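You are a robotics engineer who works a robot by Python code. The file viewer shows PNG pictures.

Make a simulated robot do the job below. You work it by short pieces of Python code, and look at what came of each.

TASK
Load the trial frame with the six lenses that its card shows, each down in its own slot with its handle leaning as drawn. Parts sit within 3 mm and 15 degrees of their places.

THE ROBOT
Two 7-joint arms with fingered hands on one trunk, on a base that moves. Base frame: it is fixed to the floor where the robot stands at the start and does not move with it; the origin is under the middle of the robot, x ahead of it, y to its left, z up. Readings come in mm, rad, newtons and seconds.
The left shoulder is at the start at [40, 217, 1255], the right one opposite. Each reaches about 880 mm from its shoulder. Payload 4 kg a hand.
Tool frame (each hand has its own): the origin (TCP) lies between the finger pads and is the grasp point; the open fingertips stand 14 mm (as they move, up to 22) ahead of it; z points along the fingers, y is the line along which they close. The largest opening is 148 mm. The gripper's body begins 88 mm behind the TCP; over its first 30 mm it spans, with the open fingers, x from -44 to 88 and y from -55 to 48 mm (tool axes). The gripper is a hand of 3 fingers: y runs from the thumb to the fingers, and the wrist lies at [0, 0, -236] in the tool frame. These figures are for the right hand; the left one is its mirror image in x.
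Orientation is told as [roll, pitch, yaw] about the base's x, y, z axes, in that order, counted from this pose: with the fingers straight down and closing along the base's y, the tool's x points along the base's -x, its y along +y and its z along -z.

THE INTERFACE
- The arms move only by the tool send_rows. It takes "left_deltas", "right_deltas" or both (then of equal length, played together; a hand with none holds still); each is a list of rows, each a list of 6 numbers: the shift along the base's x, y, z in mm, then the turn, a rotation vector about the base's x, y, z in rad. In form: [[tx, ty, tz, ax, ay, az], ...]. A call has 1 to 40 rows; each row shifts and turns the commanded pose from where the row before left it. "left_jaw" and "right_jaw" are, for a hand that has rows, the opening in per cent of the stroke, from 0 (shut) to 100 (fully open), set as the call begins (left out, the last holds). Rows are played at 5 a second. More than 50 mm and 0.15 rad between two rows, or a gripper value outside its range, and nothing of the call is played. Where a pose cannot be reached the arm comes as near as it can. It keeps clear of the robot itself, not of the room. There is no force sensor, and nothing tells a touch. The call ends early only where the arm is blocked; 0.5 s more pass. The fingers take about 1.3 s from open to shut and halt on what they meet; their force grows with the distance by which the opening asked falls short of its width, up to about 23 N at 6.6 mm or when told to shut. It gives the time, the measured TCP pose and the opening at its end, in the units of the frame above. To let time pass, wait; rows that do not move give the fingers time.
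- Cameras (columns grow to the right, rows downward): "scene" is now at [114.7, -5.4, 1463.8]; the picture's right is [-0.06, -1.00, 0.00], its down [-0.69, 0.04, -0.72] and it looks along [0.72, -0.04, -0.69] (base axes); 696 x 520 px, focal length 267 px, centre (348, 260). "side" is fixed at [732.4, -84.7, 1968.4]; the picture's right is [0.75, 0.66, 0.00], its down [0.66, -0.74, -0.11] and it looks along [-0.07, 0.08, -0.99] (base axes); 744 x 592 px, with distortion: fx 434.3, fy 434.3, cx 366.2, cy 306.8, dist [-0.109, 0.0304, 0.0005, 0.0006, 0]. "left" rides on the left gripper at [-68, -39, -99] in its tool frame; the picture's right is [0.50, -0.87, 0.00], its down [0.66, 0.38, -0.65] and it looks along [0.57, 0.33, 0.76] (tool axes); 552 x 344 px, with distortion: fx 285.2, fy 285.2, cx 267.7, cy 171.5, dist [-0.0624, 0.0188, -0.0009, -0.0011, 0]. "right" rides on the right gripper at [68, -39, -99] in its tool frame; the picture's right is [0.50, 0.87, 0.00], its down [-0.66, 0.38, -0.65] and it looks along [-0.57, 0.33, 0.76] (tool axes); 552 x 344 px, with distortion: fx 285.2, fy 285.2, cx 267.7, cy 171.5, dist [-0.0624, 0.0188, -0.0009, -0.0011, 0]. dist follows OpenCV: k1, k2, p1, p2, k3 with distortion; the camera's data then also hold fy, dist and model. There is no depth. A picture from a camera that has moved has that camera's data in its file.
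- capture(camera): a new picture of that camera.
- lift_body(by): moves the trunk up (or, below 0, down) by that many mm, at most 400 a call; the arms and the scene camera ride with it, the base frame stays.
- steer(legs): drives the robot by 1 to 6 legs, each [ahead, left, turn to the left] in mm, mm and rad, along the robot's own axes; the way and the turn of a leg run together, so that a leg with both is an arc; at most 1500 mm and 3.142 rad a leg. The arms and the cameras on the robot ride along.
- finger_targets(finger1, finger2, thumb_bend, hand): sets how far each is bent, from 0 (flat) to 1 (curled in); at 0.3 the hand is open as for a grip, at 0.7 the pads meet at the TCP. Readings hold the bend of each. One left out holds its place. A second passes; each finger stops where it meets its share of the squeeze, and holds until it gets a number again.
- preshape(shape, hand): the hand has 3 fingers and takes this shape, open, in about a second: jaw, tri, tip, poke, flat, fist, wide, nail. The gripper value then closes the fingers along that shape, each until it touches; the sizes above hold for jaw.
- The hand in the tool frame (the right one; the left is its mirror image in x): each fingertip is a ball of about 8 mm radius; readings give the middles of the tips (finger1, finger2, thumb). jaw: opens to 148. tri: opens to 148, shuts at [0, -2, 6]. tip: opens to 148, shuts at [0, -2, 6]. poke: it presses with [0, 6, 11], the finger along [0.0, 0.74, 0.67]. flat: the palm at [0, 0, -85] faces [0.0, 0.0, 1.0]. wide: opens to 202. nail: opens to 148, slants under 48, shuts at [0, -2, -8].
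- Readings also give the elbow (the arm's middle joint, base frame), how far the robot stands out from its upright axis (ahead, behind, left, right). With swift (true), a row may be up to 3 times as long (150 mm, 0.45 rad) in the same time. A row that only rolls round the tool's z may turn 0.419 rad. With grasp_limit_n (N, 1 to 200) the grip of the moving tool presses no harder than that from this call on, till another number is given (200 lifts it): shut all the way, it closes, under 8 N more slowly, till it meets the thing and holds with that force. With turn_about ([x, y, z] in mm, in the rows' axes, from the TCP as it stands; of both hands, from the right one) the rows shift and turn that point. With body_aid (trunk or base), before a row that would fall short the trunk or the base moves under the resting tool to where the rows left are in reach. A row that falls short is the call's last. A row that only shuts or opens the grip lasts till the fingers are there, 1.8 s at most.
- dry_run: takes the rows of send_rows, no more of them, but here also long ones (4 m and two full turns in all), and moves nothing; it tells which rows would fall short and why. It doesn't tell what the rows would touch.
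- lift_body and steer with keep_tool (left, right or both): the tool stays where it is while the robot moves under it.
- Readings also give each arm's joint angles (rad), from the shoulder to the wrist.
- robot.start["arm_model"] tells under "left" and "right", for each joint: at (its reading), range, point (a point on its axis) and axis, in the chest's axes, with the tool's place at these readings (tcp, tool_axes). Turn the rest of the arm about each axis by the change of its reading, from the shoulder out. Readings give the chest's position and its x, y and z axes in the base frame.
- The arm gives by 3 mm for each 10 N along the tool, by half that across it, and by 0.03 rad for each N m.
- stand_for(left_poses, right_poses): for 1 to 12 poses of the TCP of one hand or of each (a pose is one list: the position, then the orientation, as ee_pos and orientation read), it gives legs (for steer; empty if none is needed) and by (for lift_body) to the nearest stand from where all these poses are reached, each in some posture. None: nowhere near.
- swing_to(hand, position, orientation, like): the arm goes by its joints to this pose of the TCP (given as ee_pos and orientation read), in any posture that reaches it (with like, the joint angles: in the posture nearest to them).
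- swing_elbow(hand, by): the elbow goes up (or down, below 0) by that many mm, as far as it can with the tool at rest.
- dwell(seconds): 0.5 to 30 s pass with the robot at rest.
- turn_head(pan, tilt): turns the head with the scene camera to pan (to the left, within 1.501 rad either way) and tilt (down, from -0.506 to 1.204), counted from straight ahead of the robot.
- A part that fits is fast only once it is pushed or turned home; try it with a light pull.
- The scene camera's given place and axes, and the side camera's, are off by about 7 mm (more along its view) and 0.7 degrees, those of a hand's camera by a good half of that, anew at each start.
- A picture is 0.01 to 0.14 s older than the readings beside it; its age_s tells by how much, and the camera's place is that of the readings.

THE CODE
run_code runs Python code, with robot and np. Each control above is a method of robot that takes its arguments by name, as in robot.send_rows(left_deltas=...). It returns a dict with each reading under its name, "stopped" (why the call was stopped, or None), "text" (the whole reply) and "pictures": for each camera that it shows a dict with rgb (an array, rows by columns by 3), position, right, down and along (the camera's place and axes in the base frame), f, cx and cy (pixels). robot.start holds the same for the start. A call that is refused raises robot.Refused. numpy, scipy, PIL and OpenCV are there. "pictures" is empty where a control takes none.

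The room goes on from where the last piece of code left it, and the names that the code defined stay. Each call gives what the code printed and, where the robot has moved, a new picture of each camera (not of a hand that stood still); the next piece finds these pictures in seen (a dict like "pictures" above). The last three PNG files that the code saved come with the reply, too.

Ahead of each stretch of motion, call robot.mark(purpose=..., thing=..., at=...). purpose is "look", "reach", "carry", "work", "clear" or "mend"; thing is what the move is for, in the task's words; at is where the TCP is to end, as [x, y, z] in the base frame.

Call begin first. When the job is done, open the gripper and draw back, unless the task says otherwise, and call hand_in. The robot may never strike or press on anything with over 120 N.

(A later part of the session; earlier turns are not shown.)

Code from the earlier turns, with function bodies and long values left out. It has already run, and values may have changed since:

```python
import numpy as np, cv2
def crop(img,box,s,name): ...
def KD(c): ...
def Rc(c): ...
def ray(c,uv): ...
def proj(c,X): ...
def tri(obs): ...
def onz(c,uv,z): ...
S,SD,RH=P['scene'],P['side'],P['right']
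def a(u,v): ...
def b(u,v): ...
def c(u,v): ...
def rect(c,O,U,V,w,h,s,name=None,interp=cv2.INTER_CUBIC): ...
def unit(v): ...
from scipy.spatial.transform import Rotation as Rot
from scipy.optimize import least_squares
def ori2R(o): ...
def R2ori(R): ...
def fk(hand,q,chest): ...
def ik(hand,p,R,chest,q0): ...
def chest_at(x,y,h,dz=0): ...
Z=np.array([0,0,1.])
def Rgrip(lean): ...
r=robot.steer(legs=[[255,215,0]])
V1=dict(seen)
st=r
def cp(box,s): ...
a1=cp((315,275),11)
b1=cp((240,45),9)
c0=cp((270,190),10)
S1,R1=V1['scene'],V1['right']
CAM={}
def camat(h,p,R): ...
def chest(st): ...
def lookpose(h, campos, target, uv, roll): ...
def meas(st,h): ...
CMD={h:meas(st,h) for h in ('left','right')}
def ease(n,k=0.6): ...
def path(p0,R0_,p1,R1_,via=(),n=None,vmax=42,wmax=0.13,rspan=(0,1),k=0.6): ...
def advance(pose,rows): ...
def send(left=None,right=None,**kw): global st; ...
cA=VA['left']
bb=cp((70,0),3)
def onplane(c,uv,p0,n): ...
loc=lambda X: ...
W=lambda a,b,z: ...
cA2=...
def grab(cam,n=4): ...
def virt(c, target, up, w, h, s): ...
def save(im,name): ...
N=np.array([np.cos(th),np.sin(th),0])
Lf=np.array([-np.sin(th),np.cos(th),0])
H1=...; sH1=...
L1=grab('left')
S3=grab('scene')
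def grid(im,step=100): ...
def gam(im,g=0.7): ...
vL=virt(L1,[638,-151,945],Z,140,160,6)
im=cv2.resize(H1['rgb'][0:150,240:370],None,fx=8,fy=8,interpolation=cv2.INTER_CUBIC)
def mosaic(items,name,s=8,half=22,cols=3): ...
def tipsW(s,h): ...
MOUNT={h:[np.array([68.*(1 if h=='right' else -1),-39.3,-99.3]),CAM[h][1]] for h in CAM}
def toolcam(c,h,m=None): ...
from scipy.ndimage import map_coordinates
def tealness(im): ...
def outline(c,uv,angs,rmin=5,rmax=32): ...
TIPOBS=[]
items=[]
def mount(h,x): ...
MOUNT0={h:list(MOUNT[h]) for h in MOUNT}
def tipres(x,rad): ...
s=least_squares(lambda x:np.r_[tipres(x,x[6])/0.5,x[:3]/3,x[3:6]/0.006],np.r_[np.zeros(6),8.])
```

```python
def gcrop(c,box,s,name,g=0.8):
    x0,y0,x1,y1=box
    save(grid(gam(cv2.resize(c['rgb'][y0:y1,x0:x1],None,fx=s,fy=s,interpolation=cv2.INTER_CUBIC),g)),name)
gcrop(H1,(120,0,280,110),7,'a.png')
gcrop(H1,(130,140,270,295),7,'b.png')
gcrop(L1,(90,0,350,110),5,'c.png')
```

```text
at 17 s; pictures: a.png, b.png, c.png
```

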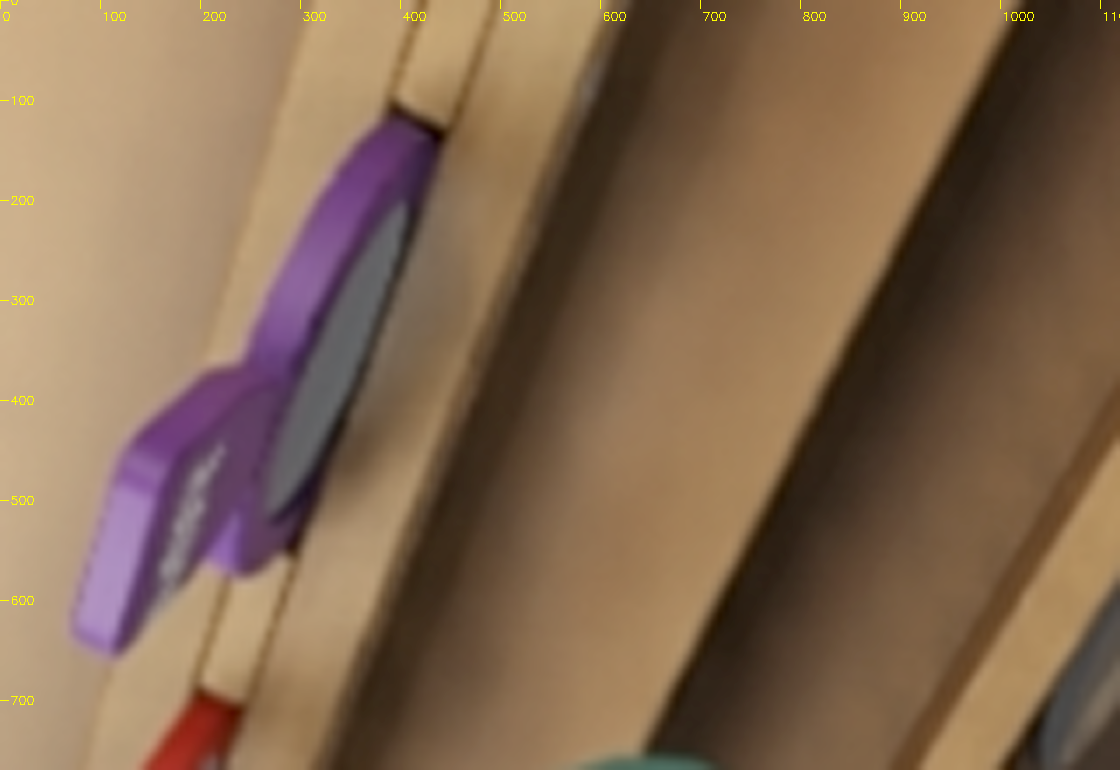

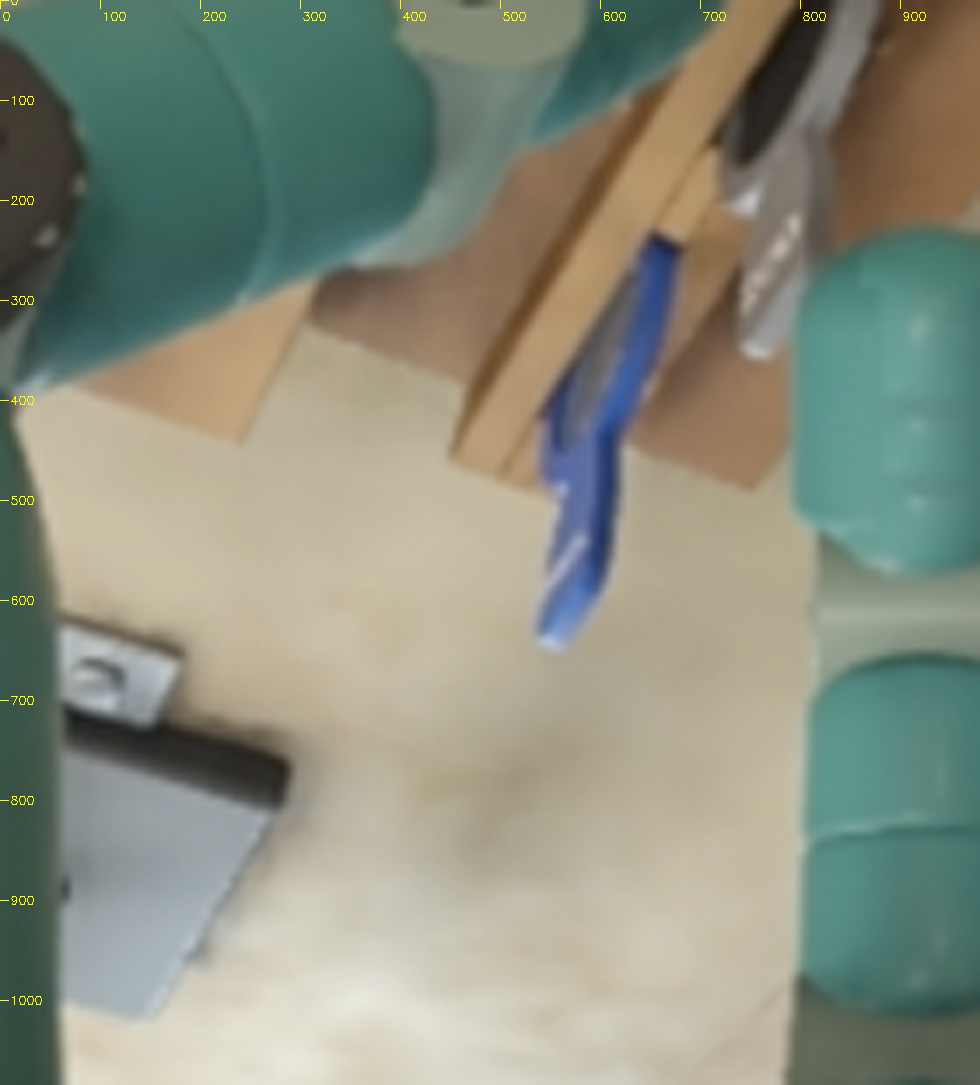

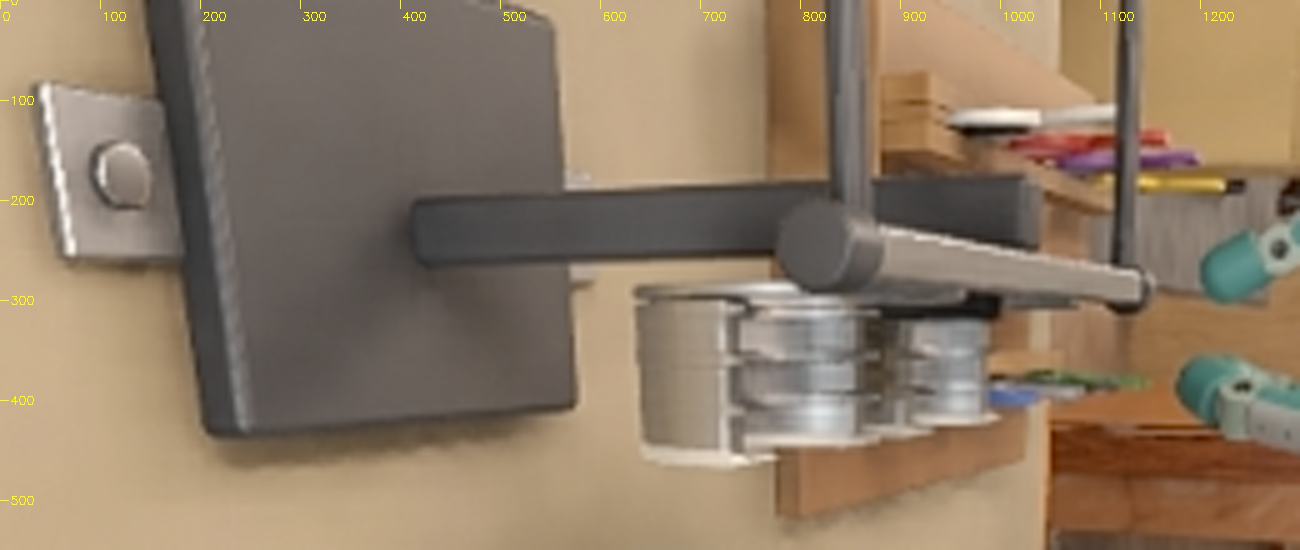

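```python
def corr(c,x):
    d=dict(c);M=Rc(c);d['position']=np.array(c['position'])+M.T@x[:3]
    d['right'],d['down'],d['along']=Rot.from_rotvec(x[3:6]).as_matrix()@M;return d
h0=cp((240,0),8);ha=cp((120,0),7);hb=cp((130,140),7);l1=cp((90,0),5);s3=cp((420,295),8);b12=cp((240,225),12)
VIEW={'S':('scene',S),'S1':('scene',S1),'S3':('scene',S3),'SD':('side',SD),'RH':('right',RH),'R1':('right',R1),'H1':('right',H1),'L1':('left',L1),'cA':('left',cA),'cA2':('left',cA2)}
OBS={
'green':{'H1':h0(829,324),'RH':c(243,268),'S':a(872,824),'S3':s3(915,460),'L1':l1(1138,382)},
'black':{'H1':h0(354,993),'RH':c(358,326),'S':a(772,821),'S3':s3(707,445)},
'grey':{'H1':hb(785,315),'RH':c(467,381),'S':a(670,817),'S3':s3(492,437)},
'blue':{'H1':hb(568,615),'RH':c(568,431),'S':a(568,812),'S3':s3(282,428)},
'white':{'RH':c(478,554),'S':a(579,686),'S3':s3(243,131)},
'red':{'RH':c(378,510),'S':a(674,692),'S3':s3(438,140),'L1':l1(1157,138)},
'purple':{'H1':ha(115,553),'RH':c(273,461),'S':a(769,696),'S3':s3(636,151),'L1':l1(1190,159)},
'yellow':{'RH':c(161,406),'S':a(865,704),'L1':l1(1216,186)},
'rackFL':{'H1':hb(752,489),'L1':l1(799,516),'RH':c(665,331),'S':a(505,932),'SD':b(243,226),'S3':s3(115,652)},
'rackFR':{'RH':c(241,91),'S':a(924,948),'SD':b(33,413),'S3':s3(1003,696)},
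'screwR':{'H1':hb(95,680),'RH':c0(140,137),'R1':b1(165,196),'S':a(342,830),'SD':b(395,207),'S1':a1(762,760)},
'screwL':{'L1':l1(124,175),'RH':c0(517,328),'S':a(147,822),'SD':b(499,112),'S1':a1(208,728)},
'baseFR':{'H1':hb(281,808),'L1':l1(577,406),'R1':b1(347,82),'RH':c0(287,85),'S1':a1(714,898)},
'baseFL':{'H1':hb(150,1020),'L1':l1(246,431),'R1':b1(738,384),'RH':c0(570,243),'S1':a1(258,872)},
'barL':{'L1':l1(830,246),'S1':a1(103,458),'R1':b1(890,897),'RH':c0(687,752),'S':a(63,681),'SD':b(526,50)},
'barR':{'L1':l1(1131,288),'S1':a1(911,497),'R1':b1(118,378),'RH':c0(152,514),'S':a(340,688),'SD':b(380,182)},
'Lback_l':{'S1':a1(219,576),'R1':b1(800,718),'L1':l1(731,321)},
'Lmid_l':{'S1':a1(216,605),'R1':b1(830,688),'L1':l1(731,373)},
'Lfront_l':{'S1':a1(210,637),'R1':b1(858,660),'L1':l1(734,424)},
'Lmid_r':{'R1':b1(632,548),'L1':l1(862,376),'S1':a1(439,616)},
'Rmid_l':{'R1':b1(524,470),'L1':l1(908,372),'S1':a1(562,620)},
'Rmid_r':{'S1':a1(785,630),'R1':b1(302,313),'L1':l1(981,372)},
'sheetTL':{'S':a(215,215),'SD':b(853,370),'cA':bb(1040,147),'cA2':np.array([445,82.5])},
'sheetBL':{'S':a(226,672),'SD':b(607,250),'cA':bb(40,375),'cA2':np.array([48,164.]),'R1':np.array([259.5,153.])},
'cardTL':{'S':a(357,40),'SD':b(864,530),'cA':bb(1226,252),'cA2':np.array([513,96.])},
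}
def BA(prior=None):
    cams=['scene','side','right','left'];vs=list(VIEW);ps=list(OBS)
    X0=np.array([tri([(VIEW[v][1],uv) for v,uv in OBS[p].items()])[0] for p in ps])
    def un(x): return {k:x[6*i:6*i+6] for i,k in enumerate(cams)},{v:x[24+6*i:30+6*i] for i,v in enumerate(vs)},x[24+6*len(vs):-1].reshape(-1,3),x[-1]
    def f(x,show=False):
        m,e,X,rad=un(x);res=[]
        for v in vs:
            cc=corr(VIEW[v][1],m[VIEW[v][0]]+e[v]);ids=[i for i,p in enumerate(ps) if v in OBS[p]]
            dd=proj(cc,X[ids])-np.array([OBS[ps[i]][v] for i in ids]);res+=list(dd.ravel()/0.5)
            if show: print(v,{ps[i]:tuple(d_.round(1).tolist()) for i,d_ in zip(ids,dd) if abs(d_).max()>0.7})
            res+=list(e[v][:3]/0.6)+list(e[v][3:]/0.0015)
        for k in cams:
            sc=1 if k in('scene','side') else .55
            res+=list(m[k][:3]/(np.array([4,4,7])*sc))+list(m[k][3:]/(0.008*sc))
        for c_,t,o in TIPOBS:
            tc=corr(toolcam(c_,'right',MOUNT0['right']),m['right']);res+=list((np.linalg.norm(np.cross(ray(tc,o),t-tc['position']),axis=1)-rad)/1.0)
        return np.array(res)
    s=least_squares(f,np.r_[np.zeros(24+6*len(vs)),X0.ravel(),8.5],loss='soft_l1',x_scale='jac')
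    f(s.x,True);m,e,X,rad=un(s.x)
    for k in cams: print(k,m[k][:3],np.degrees(m[k][3:]))
    print('rad',rad)
    return m,e,dict(zip(ps,X))
MC,EV,PT=BA()
loc=lambda X:np.array([X@N,X@Lf,X[2]])
for k,X in PT.items(): print(k,X,loc(X))
```

```text
S {'barR': (0.1, 0.9)}
S1 {'baseFL': (0.1, 0.9)}
S3 {}
SD {'sheetTL': (0.9, -0.1)}
RH {'green': (-0.0, -0.8), 'rackFL': (0.4, 1.3), 'baseFL': (1.2, 0.0)}
R1 {'sheetBL': (-0.0, 1.5)}
H1 {}
L1 {}
cA {'sheetTL': (2.8, 1.5)}
cA2 {'sheetTL': (-22.6, -0.4)}
scene [-1.11  2.7   1.84] [-0.22 -0.05  0.41]
side [ 0.98  1.39 -1.65] [ 0.04 -0.16 -0.57]
right [ 2.55  0.05 -2.24] [-0.01 -0.26 -0.13]
left [-4.3  -0.3   6.21] [-0.13 -0.4  -0.17]
rad 8.748091836710739
green [ 621.15 -204.01  929.92] [ 640.46 -131.39  929.92]
black [ 627.54 -149.84  930.31] [640.59 -76.84 930.31]
grey [633.37 -93.64 930.12] [639.93 -20.35 930.12]
blue [639.94 -37.81 929.56] [640.05  35.87 929.56]
white [717.15 -47.6  955.97] [717.87  35.01 955.97]
red [ 711.62 -103.13  954.45] [718.75 -20.79 954.45]
purple [ 704.65 -158.12  954.89] [718.14 -76.22 954.89]
yellow [ 694.71 -213.15  955.49] [ 714.58 -132.02  955.49]
rackFL [608.88   0.63 867.1 ] [604.79  70.49 867.1 ]
rackFR [ 580.21 -235.07  869.78] [ 603.35 -166.94  869.78]
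screwR [697.1   99.77 863.06] [681.04 179.1  863.06]
screwL [710.95 221.93 863.98] [680.79 302.04 863.98]
baseFR [660.29 116.6  869.6 ] [642.55 191.59 869.6 ]
baseFL [671.68 212.48 867.95] [642.86 288.15 867.95]
barL [698.09 239.32 987.22] [666.02 317.84 987.22]
barR [680.82  86.14 988.02] [666.44 163.69 988.02]
Lback_l [687.9  217.84 962.7 ] [658.36 295.34 962.7 ]
Lmid_l [681.23 218.69 962.47] [651.63 295.41 962.47]
Lfront_l [674.58 219.55 962.68] [644.93 295.51 962.68]
Lmid_r [675.17 175.37 963.7 ] [650.59 251.69 963.7 ]
Rmid_l [672.81 152.79 963.22] [650.83 228.99 963.22]
Rmid_r [667.66 110.21 963.06] [650.6  186.1  963.06]
sheetTL [1006.29  173.74 1124.88] [ 979.71  288.06 1124.88]
sheetBL [858.63 191.23 859.42] [831.02 288.49 859.42]
cardTL [1038.11   75.34 1218.6 ] [1022.61  193.96 1218.6 ]
at 17 s; pictures: none, as the robot has not moved
```

```python
del OBS['sheetTL']['cA2']
TIPL=[];items=[]
for c_,s_,rngs in ((V1['left'],r,[(60,110),(50,130),(70,120)]),(L1,sH1,[(10,70),None,(110,170)])):
    tc=toolcam(c_,'left')
    for t,rg_ in zip(s_['left_fingertips'],rngs):
        if rg_ is None: continue
        uv=proj(tc,t);o=outline(c_,uv,np.linspace(*rg_,7));TIPL.append((c_,np.array(t),o));items.append((c_,uv,list(o)+[(*uv,19)]))
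items.append((L1,l1(1215,330),[proj(corr(L1,MC['left']),t) for t in tipsW(sH1,'right')]+[(*proj(corr(L1,MC['left']),t),3.9) for t in tipsW(sH1,'right')]))
mosaic(items,'a.png',s=5,half=36)
def BA():
    cams=['scene','side','right','left'];vs=list(VIEW);ps=list(OBS)
    X0=np.array([tri([(VIEW[v][1],uv) for v,uv in OBS[p].items()])[0] for p in ps])
    def un(x): return {k:x[6*i:6*i+6] for i,k in enumerate(cams)},{v:x[24+6*i:30+6*i] for i,v in enumerate(vs)},x[24+6*len(vs):-1].reshape(-1,3),x[-1]
    def f(x,show=False):
        m,e,X,rad=un(x);res=[]
        for v in vs:
            cc=corr(VIEW[v][1],m[VIEW[v][0]]+e[v]);ids=[i for i,p in enumerate(ps) if v in OBS[p]]
            dd=proj(cc,X[ids])-np.array([OBS[ps[i]][v] for i in ids]);res+=list(dd.ravel()/0.5)
            if show: print(v,e[v][:3],np.degrees(e[v][3:]),{ps[i]:tuple(d_.round(1).tolist()) for i,d_ in zip(ids,dd) if abs(d_).max()>0.7})
            res+=list(e[v][:3]/0.8)+list(e[v][3:]/0.002)
        for k in cams:
            sc=1 if k in('scene','side') else .55
            res+=list(m[k][:3]/(np.array([4,4,7])*sc))+list(m[k][3:]/(0.008*sc))
        for h,T in (('right',TIPOBS),('left',TIPL)):
          for c_,t,o in T:
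            tc=corr(toolcam(c_,h,MOUNT0[h]),m[h]);res+=list((np.linalg.norm(np.cross(ray(tc,o),t-tc['position']),axis=1)-rad)/1.0)
        return np.array(res)
    s=least_squares(f,np.r_[np.zeros(24+6*len(vs)),X0.ravel(),8.5],loss='soft_l1',x_scale='jac')
    f(s.x,True);m,e,X,rad=un(s.x)
    for k in cams: print(k,m[k][:3],np.degrees(m[k][3:]))
    print('rad',rad)
    return m,e,dict(zip(ps,X))
MC,EV,PT=BA()
for k,X in PT.items(): print(k,X,loc(X))
```

```text
S [-0.33 -0.01  0.16] [-0.05  0.09  0.01] {'barR': (0.0, 0.7)}
S1 [ 0.2   0.06 -0.05] [ 0.02 -0.05  0.01] {'baseFL': (0.1, 0.9)}
S3 [ 0.11  0.03 -0.06] [ 0.01 -0.04 -0.  ] {}
SD [0.01 0.06 0.  ] [ 0.   -0.01 -0.02] {'sheetTL': (0.8, 0.1)}
RH [ 0.08 -0.42 -0.42] [-0.01 -0.06 -0.06] {'rackFL': (0.3, 1.3), 'baseFL': (1.1, 0.0)}
R1 [-0.74 -0.38 -0.61] [-0.03  0.12  0.02] {'sheetBL': (-0.2, 1.9)}
H1 [-2.58  0.61 -0.02] [0.03 0.02 0.01] {'screwR': (0.7, -0.0)}
L1 [ 0.04 -0.96 -0.81] [-0.09 -0.1  -0.06] {'green': (0.9, 0.2)}
cA [-0.35 -0.12 -0.52] [-0.03  0.02 -0.03] {}
cA2 [-0.46  0.63  0.69] [0.06 0.07 0.09] {}
scene [-0.09  2.17  3.79] [-0.19 -0.13  0.39]
side [0.23 1.55 0.34] [ 0.04 -0.13 -0.57]
right [ 2.72  0.08 -2.45] [ 0.02 -0.2  -0.09]
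left [-0.12  0.96  9.86] [-0.16 -0.14 -0.1 ]
rad 8.660417767224825
green [ 620.82 -204.19  931.42] [ 640.14 -131.6   931.42]
black [ 627.11 -150.29  931.79] [640.22 -77.34 931.79]
grey [632.88 -94.34 931.61] [639.53 -21.09 931.61]
blue [639.41 -38.73 931.11] [639.63  34.9  931.11]
white [716.27 -48.49 957.54] [717.1   34.02 957.54]
red [ 710.76 -103.83  955.95] [717.98 -21.59 955.95]
purple [ 703.78 -158.57  956.29] [717.32 -76.76 956.29]
yellow [ 694.17 -213.57  956.61] [ 714.09 -132.5   956.61]
rackFL [608.51  -0.53 869.13] [604.56  69.3  869.13]
rackFR [ 579.81 -235.37  871.42] [ 602.98 -167.28  871.42]
screwR [696.19  98.03 865.33] [680.35 177.27 865.33]
screwL [709.78 219.43 866.71] [679.91 299.42 866.71]
baseFR [659.53 114.7  872.  ] [642.01 189.63 872.  ]
baseFL [670.76 209.93 870.56] [642.24 285.51 870.56]
barL [696.74 236.62 989.7 ] [664.98 315.   989.7 ]
barR [679.84  84.57 990.01] [665.65 162.03 990.01]
Lback_l [686.68 215.34 965.25] [657.43 292.71 965.25]
Lmid_l [680.05 216.2  965.03] [650.75 292.8  965.03]
Lfront_l [673.44 217.05 965.22] [644.08 292.89 965.22]
Lmid_r [674.1  173.23 966.14] [649.77 249.44 966.14]
Rmid_l [671.79 150.81 965.59] [650.05 226.9  965.59]
Rmid_r [666.73 108.54 965.27] [649.87 184.32 965.27]
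sheetTL [1005.01  172.12 1123.76] [ 978.62  286.3  1123.76]
sheetBL [857.5  188.81 862.67] [830.17 285.95 862.67]
cardTL [1036.08   73.92 1219.27] [1020.75  192.32 1219.27]
at 17 s; pictures: a.png
```

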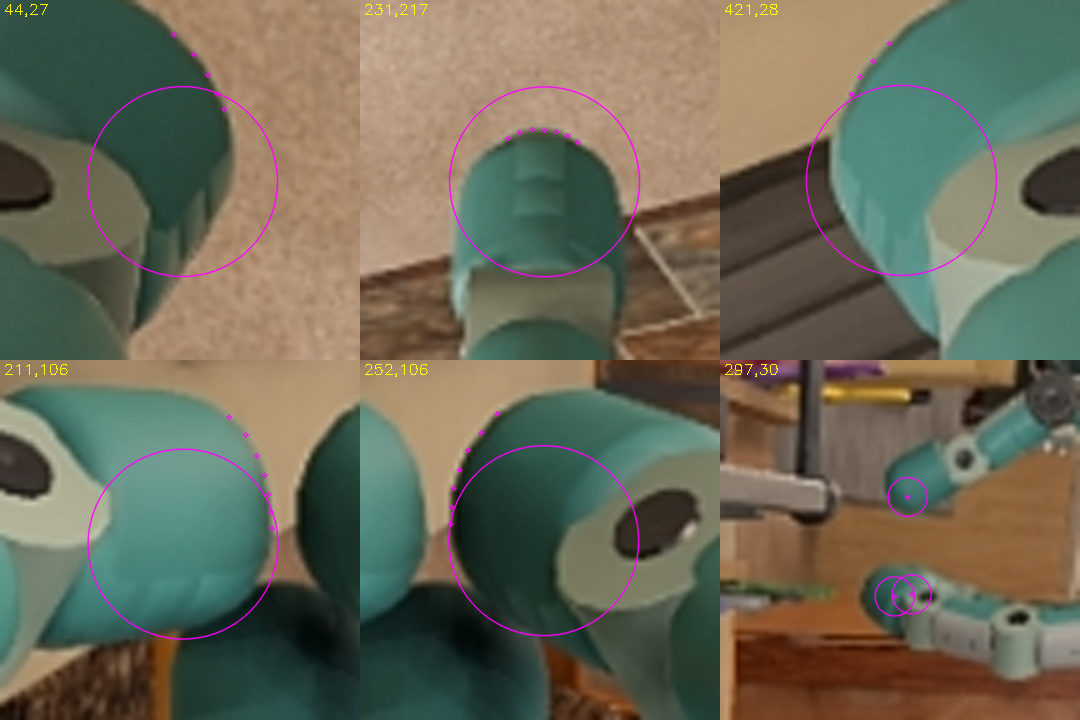

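```python
W=lambda a,b,z:a*N+b*Lf+z*Z
def bv(v): return corr(VIEW[v][1],MC[VIEW[v][0]]+EV[v])
cH=bv('H1')
for n,uv in {'g c1':h0(918,228),'g c2':h0(880,203),'g c3':h0(740,415),'g c4':h0(778,447),'blk L':h0(303,1072)}.items(): print(n,loc(onz(cH,uv,931.4)))
for n,uv in {'p1':ha(125,455),'p2':ha(165,470),'p3':ha(72,635),'p4':ha(115,655)}.items(): print(n,loc(onz(cH,uv,956.3)))
rect(cH,W(642,-50,945),-Lf,-Z,110,65,10,'a.png')
save(grid(rect(cH,W(642,-50,945),-Lf,-Z,110,65,10)),'a.png')
save(grid(rect(bv('RH'),W(638,65,945),-Lf,-Z,230,80,5)),'b.png')
save(grid(rect(bv('S3'),W(638,65,945),-Lf,-Z,230,80,5)),'c.png')
def TC(h,c=None): return corr(toolcam(c or V1[h],h,MOUNT0[h]),MC[h])
def totool(c,X,h='right'):
    tc=TC(h);return tc['position']+Rc(tc).T@(Rc(c)@(np.array(X)-c['position']))
print('black top in tool',totool(cH,PT['black']))
```

```text
g c1 [ 639.04 -138.6   931.4 ]
g c2 [ 641.88 -138.51  931.4 ]
g c3 [ 641.4 -124.5  931.4]
g c4 [ 638.13 -124.15  931.4 ]
blk L [639.75 -69.49 931.4 ]
p1 [718.3  -83.29 956.3 ]
p2 [715.91 -83.57 956.3 ]
p3 [718.42 -69.84 956.3 ]
p4 [715.62 -69.82 956.3 ]
black top in tool [ 0.08 14.56 43.  ]
at 17 s; pictures: a.png, b.png, c.png
```

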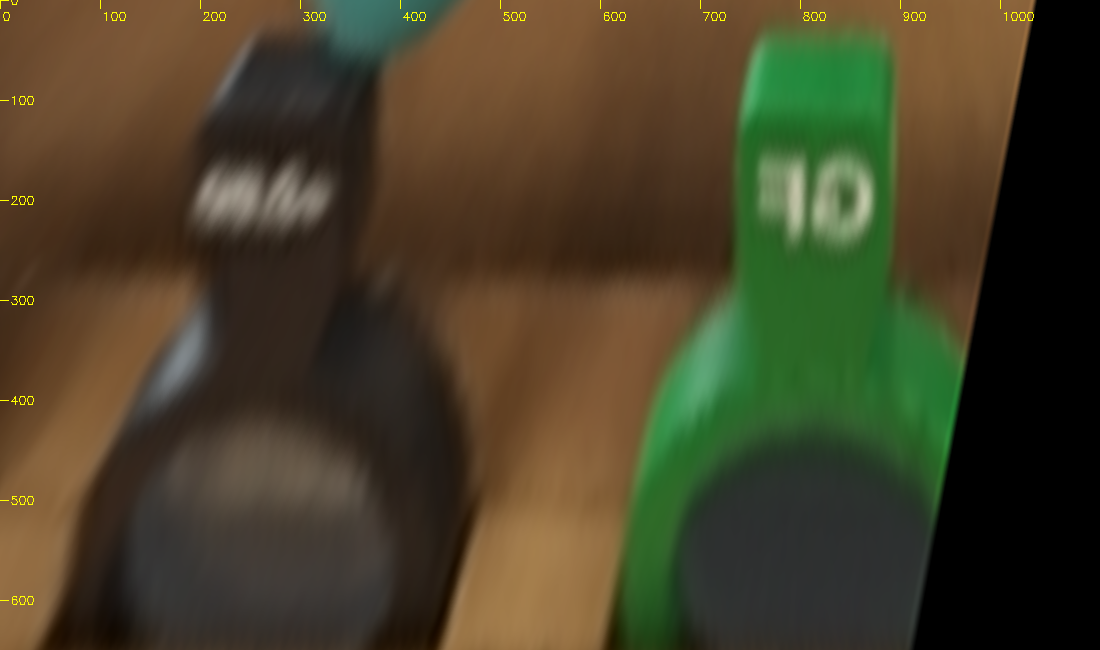

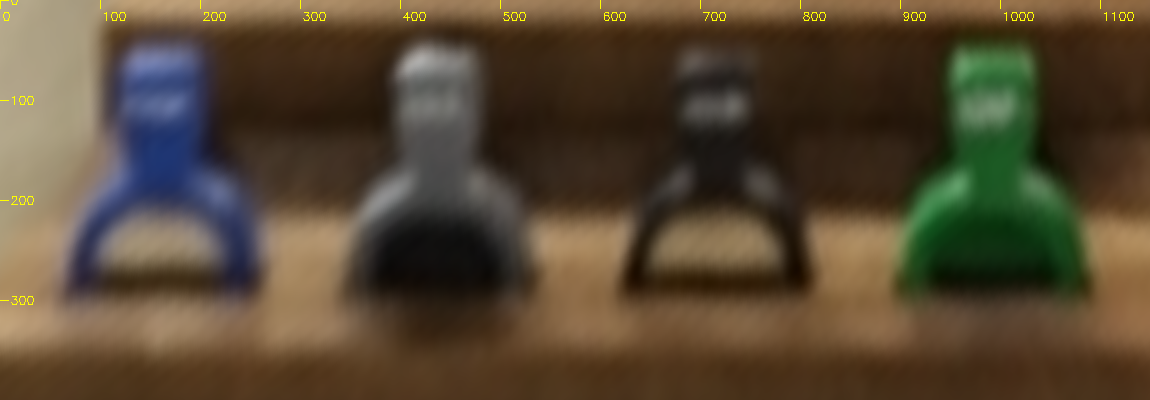

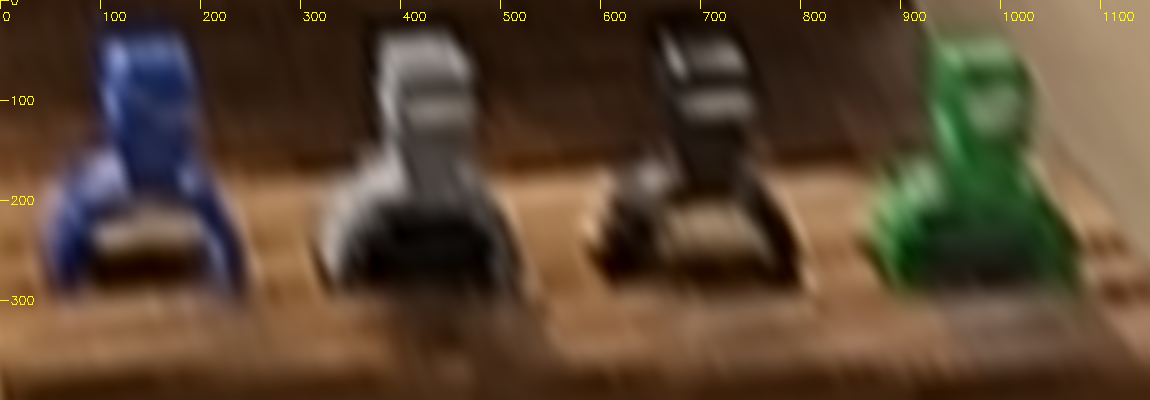

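```python
def mv(p1,R1_=None,via=(),h='right',**kw):
    pk={k:kw.pop(k) for k in list(kw) if k in('n','vmax','wmax','rspan','k')}
    rows=path(*CMD[h],p1,CMD[h][1] if R1_ is None else R1_,via=via,**pk)
    return send(**{h:rows},**kw)
p0,Rr=CMD['right']
dlt=Rr@(totool(cH,PT['black'])-[0,-2.5,1])
pG=p0+dlt;print(pG)
robot.mark(purpose="reach",thing="the black +2.00 lens",at=pG.round().tolist())
mv(pG,via=[[pG[0],pG[1],p0[2]-5]],vmax=14)
H2=grab('right');L2=grab('left');sH2=st
# lens outline model: origin at ring centre, x across, y normal, z toward the ring from the handle
HL=43.5;HT=3.2
def lens_lines():
    t=np.radians(np.linspace(16,344,60));L=[]
    for y in(-HT/2,HT/2):
        ring=np.c_[19*np.sin(t),np.full(60,y),-19*np.cos(t)]
        L.append(np.vstack([[[-7.5,y,-HL],[7.5,y,-HL],[7.5,y,-30]],ring,[[-7.5,y,-30],[-7.5,y,-HL]]]))
    return L
def draw(v,lines,col=(255,0,255),im=None):
    im=(v['rgb'] if im is None else im).copy()
    for L in lines: cv2.polylines(im,[np.round(proj(v,L)*16).astype(np.int32)],False,col,1,cv2.LINE_AA,4)
    return im
def tool_view(c,target=(0,-2.5,20),w=80,h=80,s=12):
    tc=TC('right',c);return virt(tc,np.array(target,float),np.array([0,-1.,0]),w,h,s)
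v=tool_view(H2);save(grid(gam(draw(v,[L+[0,-2.5,1+HL] for L in lens_lines()]))),'a.png')
v=virt(corr(L2,MC['left']+EV['L1']),PT['black'],Z,80,80,10);save(grid(gam(v['rgb'])),'b.png')
```

```text
[ 621.04 -149.13  933.  ]
right t 18.9 pos [ 620.2 -148.3  934.8] err [-0.84  0.83  1.8 ] rot err deg [ 0.15 -0.19 -0.1 ] gap 28.6 tips [[19.8, 11.1, 5.8], [-19.5, 11.0, 5.9], [0.6, -23.1, 6.8]] q [1.429, 1.285, -1.707, 2.169, -2.253, 1.634, 0.529]
at 19 s; pictures: scene, right, side, a.png, b.png
```

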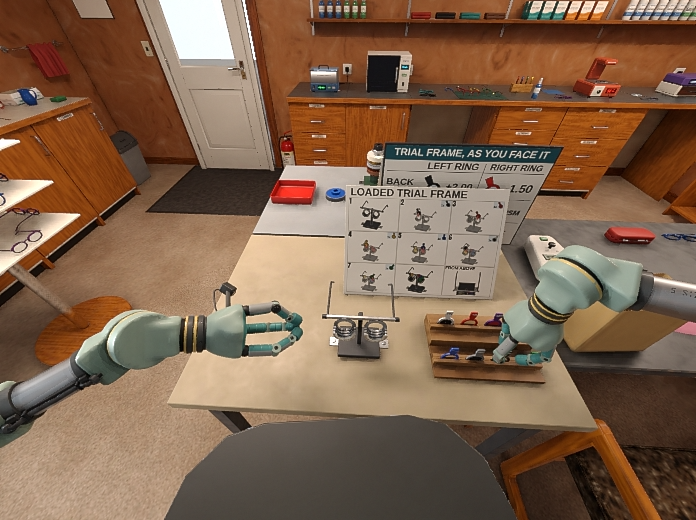

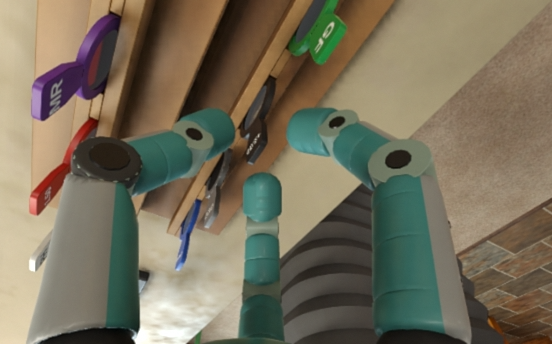

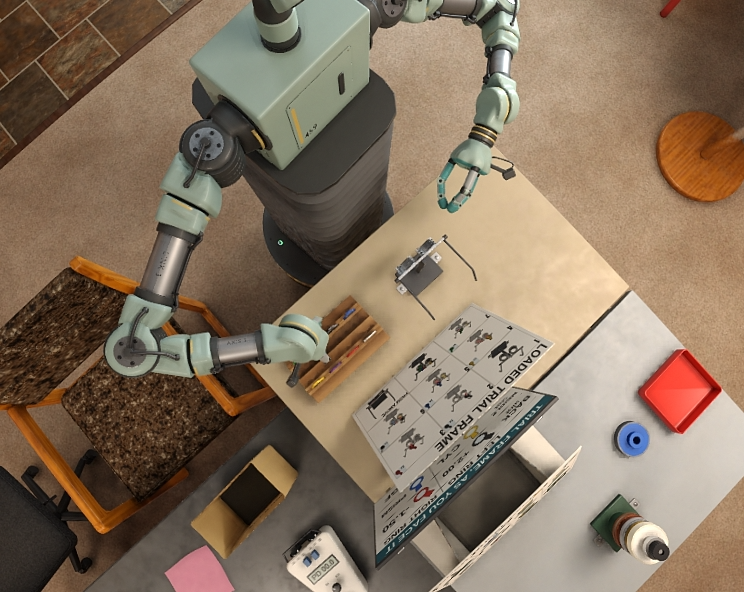

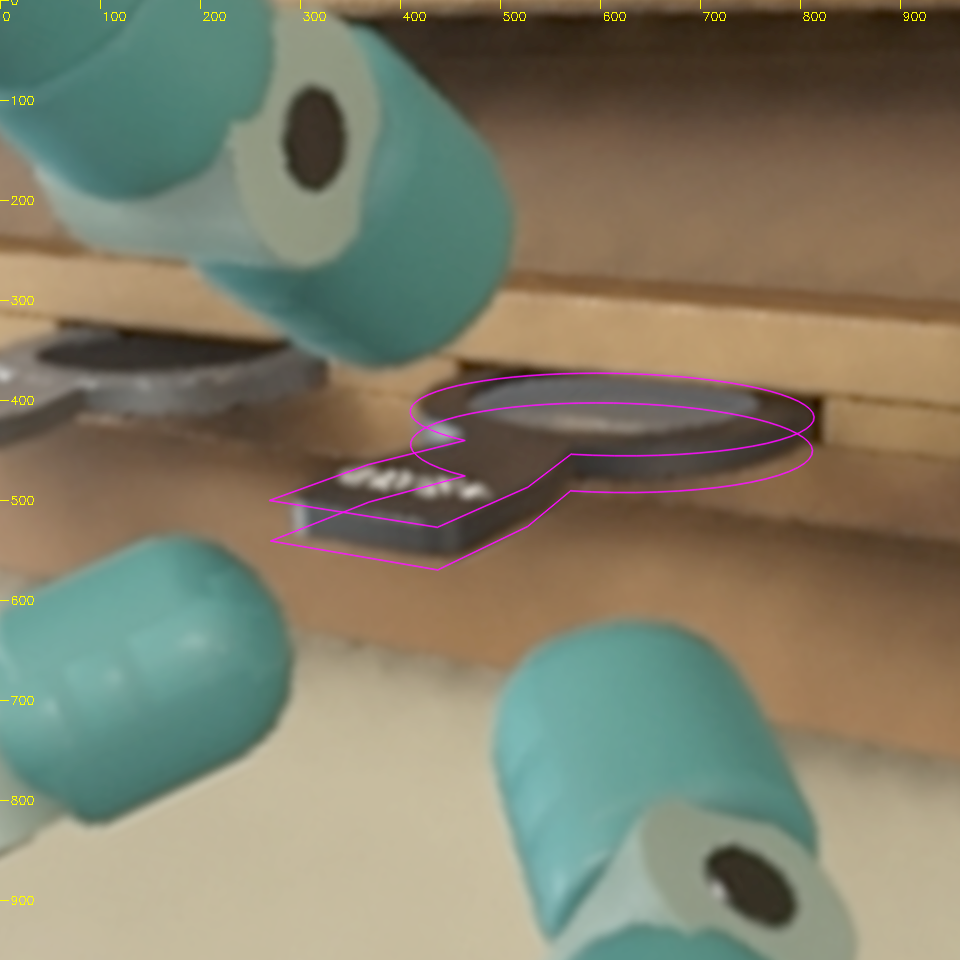

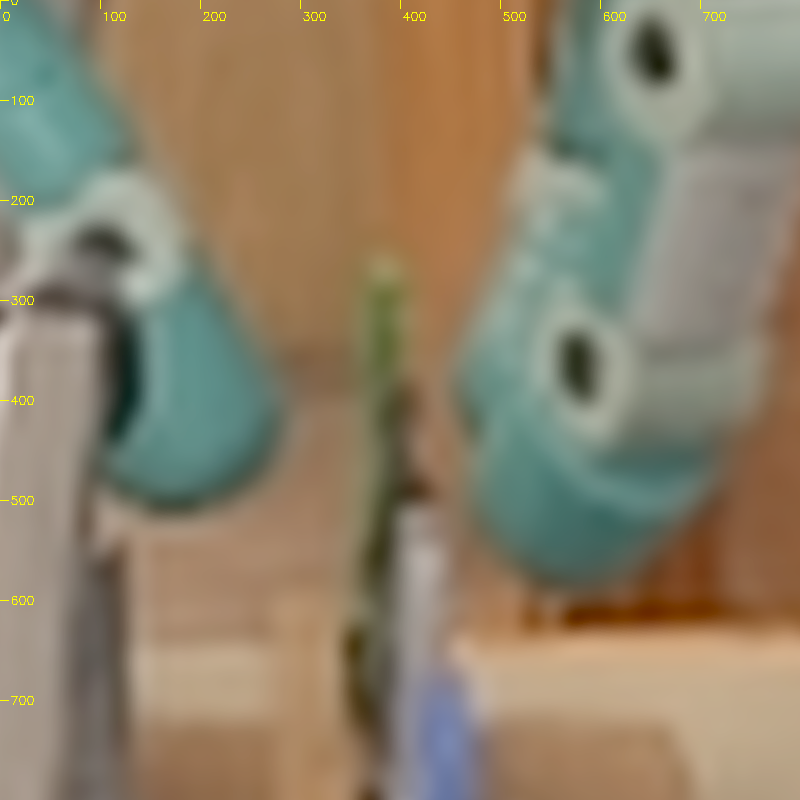

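```python
mv(CMD['right'][0]+W(0.5,-0.3,-2.2))
send(right=np.zeros((1,6)),right_jaw=0,grasp_limit_n=10)
print(st['text'][:300],st['right_bend'])
H3=grab('right');L3=grab('left');sH3=st;pG=CMD['right'][0].copy()
v=tool_view(H3);save(grid(gam(draw(v,[L+[0,-2.5,1+HL] for L in lens_lines()]))),'a.png')
v=virt(corr(L3,MC['left']+EV['L1']),PT['black'],Z,80,80,10);save(grid(gam(v['rgb'])),'b.png')
```

```text
right t 19.5 pos [ 621.6 -149.4  932. ] err [0.1  0.08 1.2 ] rot err deg [ 0.15 -0.19 -0.1 ] gap 28.6 tips [[19.8, 11.1, 5.8], [-19.5, 11.0, 5.9], [0.6, -23.1, 6.8]] q [1.426, 1.283, -1.707, 2.168, -2.255, 1.628, 0.529]
right t 21.2 pos [ 621.7 -149.6  931.8] err [ 0.2  -0.12  1.  ] rot err deg [ 0.15 -0.19 -0.1 ] gap 5.3 tips [[5.8, 4.0, 4.7], [-5.0, 4.4, 4.6], [-0.1, -9.8, 5.0]] q [1.424, 1.285, -1.707, 2.166, -2.257, 1.628, 0.529]
t: 21.2
left_ee_pos: [656.4, 295.7, 1017.0]
left_orientation: [-1.192, 0.358, 0.412]
left_finger_gap: 4.9
left_shape: jaw
left_bend: [0.69, 0.69, 0.69]
left_fingertips: [[-8.8, 5.4, 5.8], [8.9, 5.3, 6.0], [0.4, -10.6, 6.3]]
left_joint angles: [0.508, 1.011, -0.819, 2.251, -1.726, 0.651, -0.351]
left [0.71, 0.71, 0.68]
at 21 s; pictures: scene, right, side, a.png, b.png
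```

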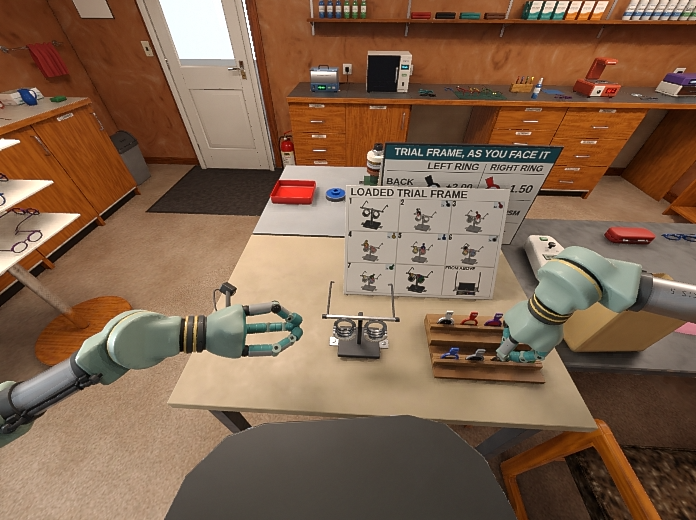

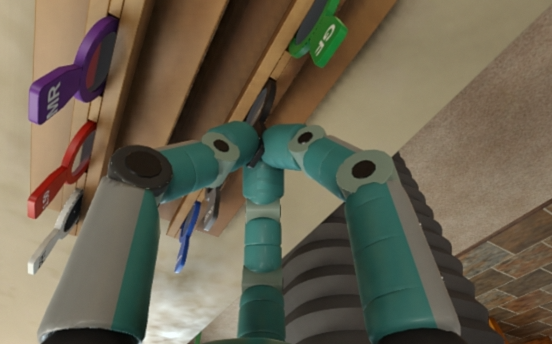

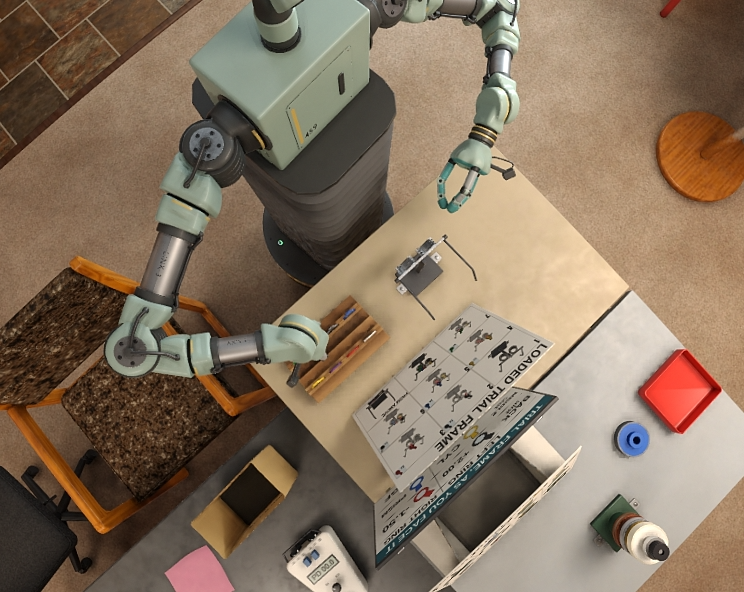

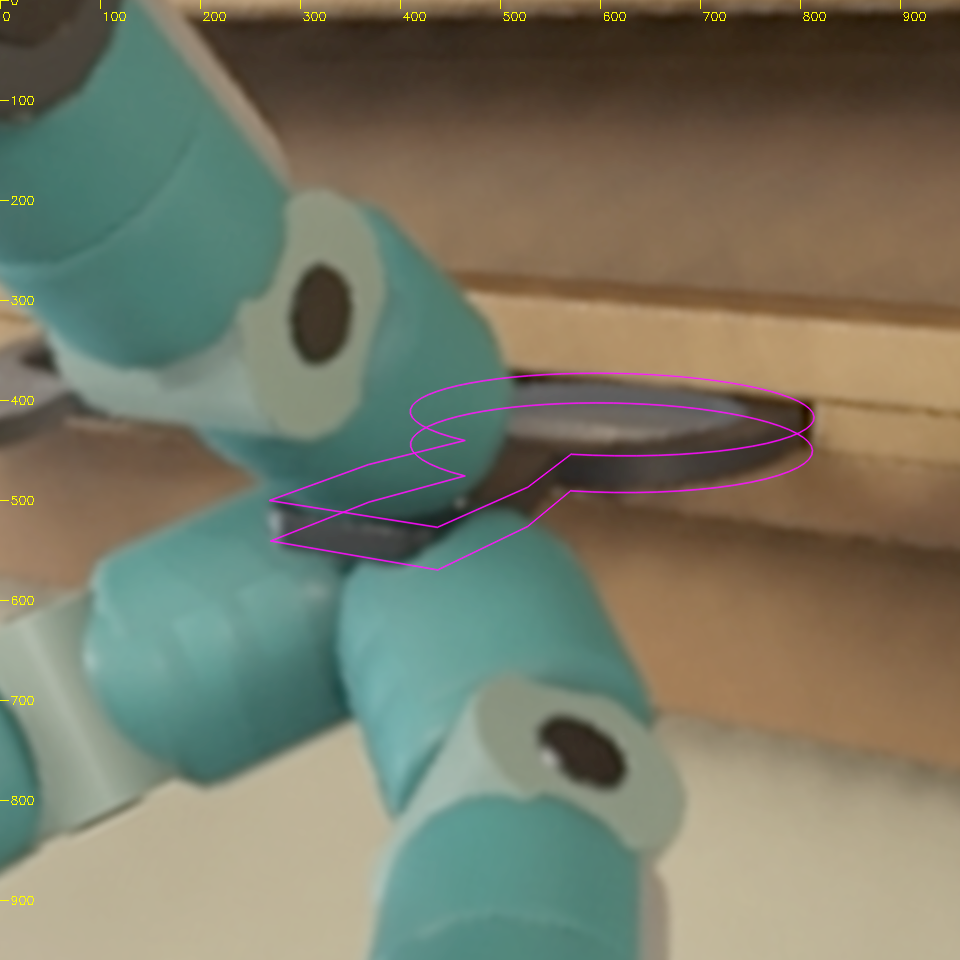

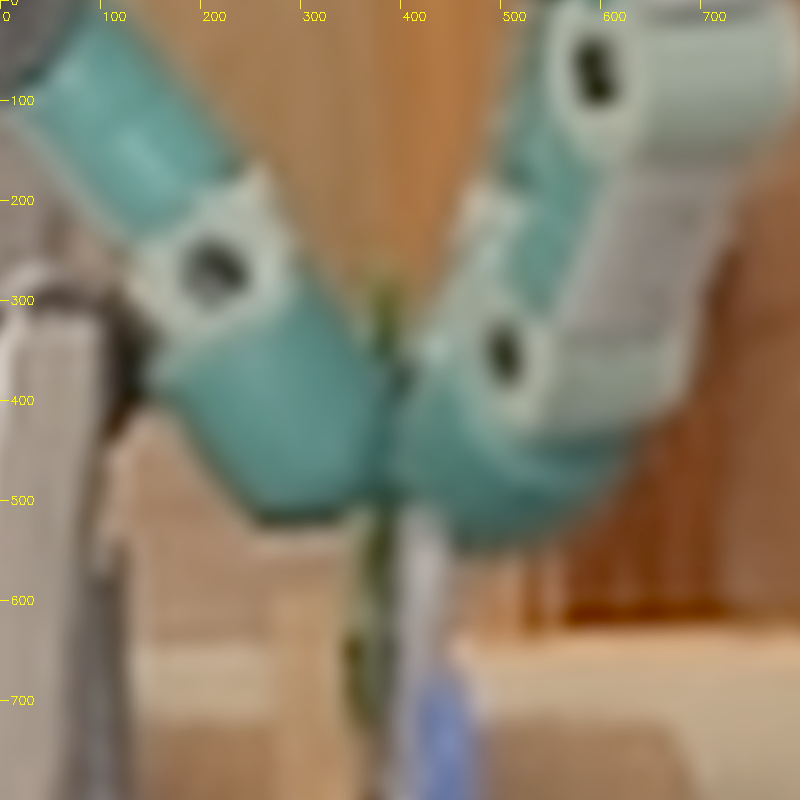

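```python
def circ(a_,b_,z_,r_,t0=0,t1=360,n=50):
    t=np.radians(np.linspace(t0,t1,n));return np.array([W(a_,b_+r_*np.sin(u),z_+r_*np.cos(u)) for u in t])
FR=dict(bL=271.0,bR=206.0,z=962.0,aback=656.9,pitch=6.65)
def frame_lines():
    L=[]
    for b_ in(FR['bL'],FR['bR']):
        L+=[circ(FR['aback']+4.3,b_,FR['z'],25),circ(FR['aback']+4.3,b_,FR['z'],16)]
    return L
ims=[]
for vn in ('RH','R1','S3'):
    v=virt(bv(vn),W(657,238,970),Z,170,62,6.5);ims.append(draw(v,frame_lines()))
save(np.vstack(ims),'a.png')
cL=bv('L1');v=virt(cL,W(655,262,975),Z,70,90,12)
L=frame_lines()+[circ(FR['aback']-2.5*6.65-1,FR['bL'],FR['z'],24,80,280)]
for da in(-3,3): L.append(np.array([W(665.3+da,165,993),W(665.3+da,310,993)]))
save(grid(draw(v,L)),'b.png')
```

```text
at 21 s; pictures: a.png, b.png
```

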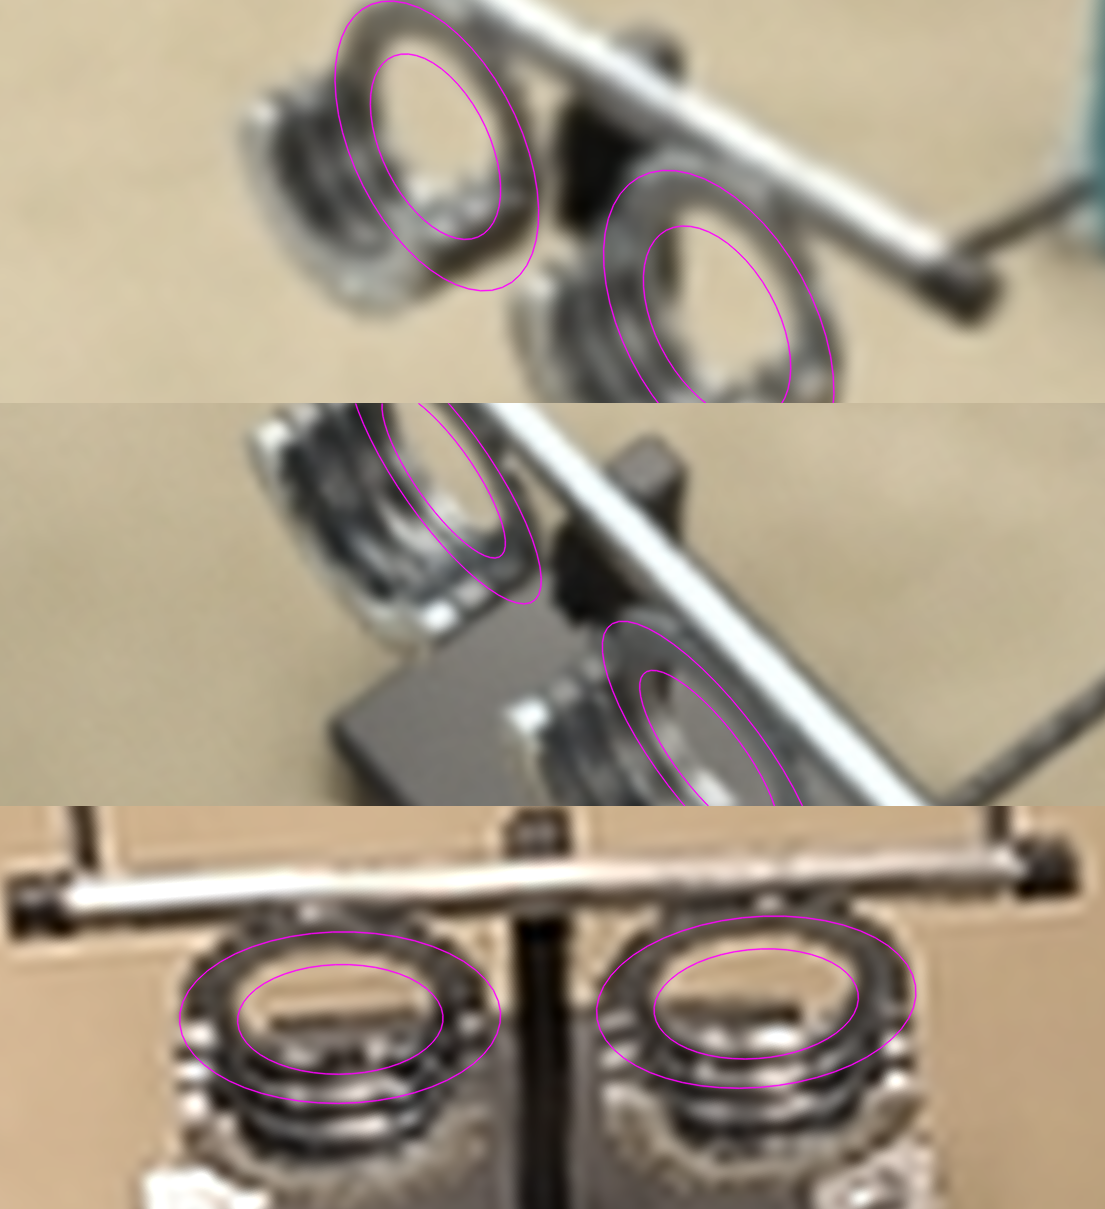

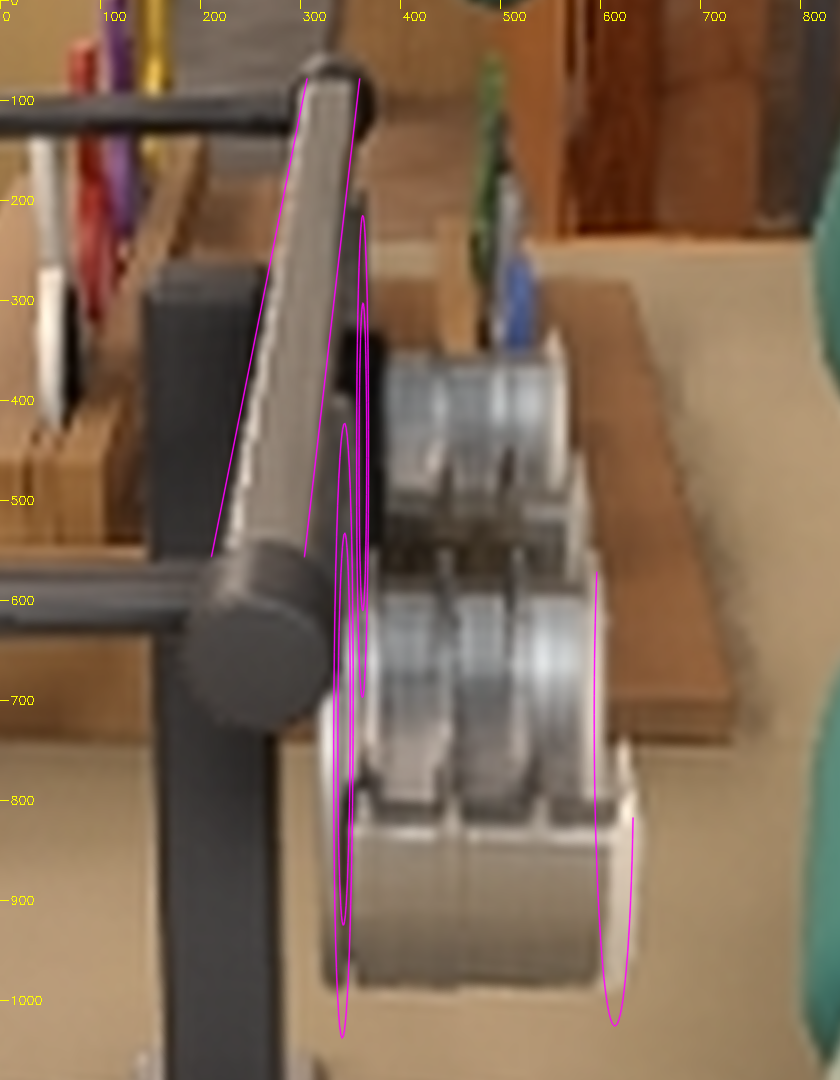

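```python
FR['z']=965.6
def hand_pts(p,R,h,tipr=9):
    out=[];k=(tipr-9)
    for ang in (30,150,270):
        e=np.array([np.cos(np.radians(ang)),np.sin(np.radians(ang)),0])
        ch_=[(tipr,5,9),(20+k,-12,10),(43+.8*k,-39,11),(39,-88,11)]
        for (r0,z0,w0),(r1,z1,w1) in zip(ch_[:-1],ch_[1:]):
            for t in np.linspace(0,1,6): out.append([*(p+R@(e*(r0+t*(r1-r0))+Z*(z0+t*(z1-z0)))),w0+t*(w1-w0)])
    for z_,w in((-110,48),(-140,36),(-170,36),(-205,50),(-236,55)): out.append([*(p+R@(Z*z_)),w])
    out.append([*(p+R@np.array([78*(1 if h=='right' else -1),-45,-112])),28])
    return np.array(out)
def clear(A,B): return (np.linalg.norm(A[:,None,:3]-B[None,:,:3],axis=2)-A[:,None,3]-B[None,:,3]).min()
ct=np.array([0.3,-2.8,44.5])
def tcp_for(C,R,ct): return C-R@ct
R30=Rgrip(np.radians(30))
pf=tcp_for(W(654.5,271,965.6),R30,ct)
print('now',clear(hand_pts(pf,R30,'right',16),hand_pts(*CMD['left'],'left')))
cam0=CMD['left'][0]+CMD['left'][1]@CAM['left'][0];print(loc(cam0))
for back,vv in ((0,45),(20,45),(30,50),(35,50),(40,66)):
    cpos=cam0+back*unit(cam0-W(657,271,965))
    p,R=lookpose('left',cpos,W(657,262,975),(268,vv),np.radians(-90))
    print(back,vv,loc(p),clear(hand_pts(pf,R30,'right',16),hand_pts(p,R,'left')),clear(hand_pts(pf+[0,0,30],R30,'right',16),hand_pts(p,R,'left')))
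```

```text
now -8.018615675546386
[ 659.07  482.64 1062.  ]
0 45 [ 610.39  372.91 1018.44] -1.4397992630261207 9.465002669193114
20 45 [ 610.57  391.27 1026.31] 11.43767251300066 20.035830367500132
30 50 [ 612.4   399.79 1030.01] 16.982248155581743 26.433654913907432
35 50 [ 612.45  404.37 1032.  ] 20.611077961762987 29.85610720577111
40 66 [ 618.29  406.97 1033.2 ] 21.185867547194675 31.197781533660468
at 21 s; pictures: none, as the robot has not moved
```

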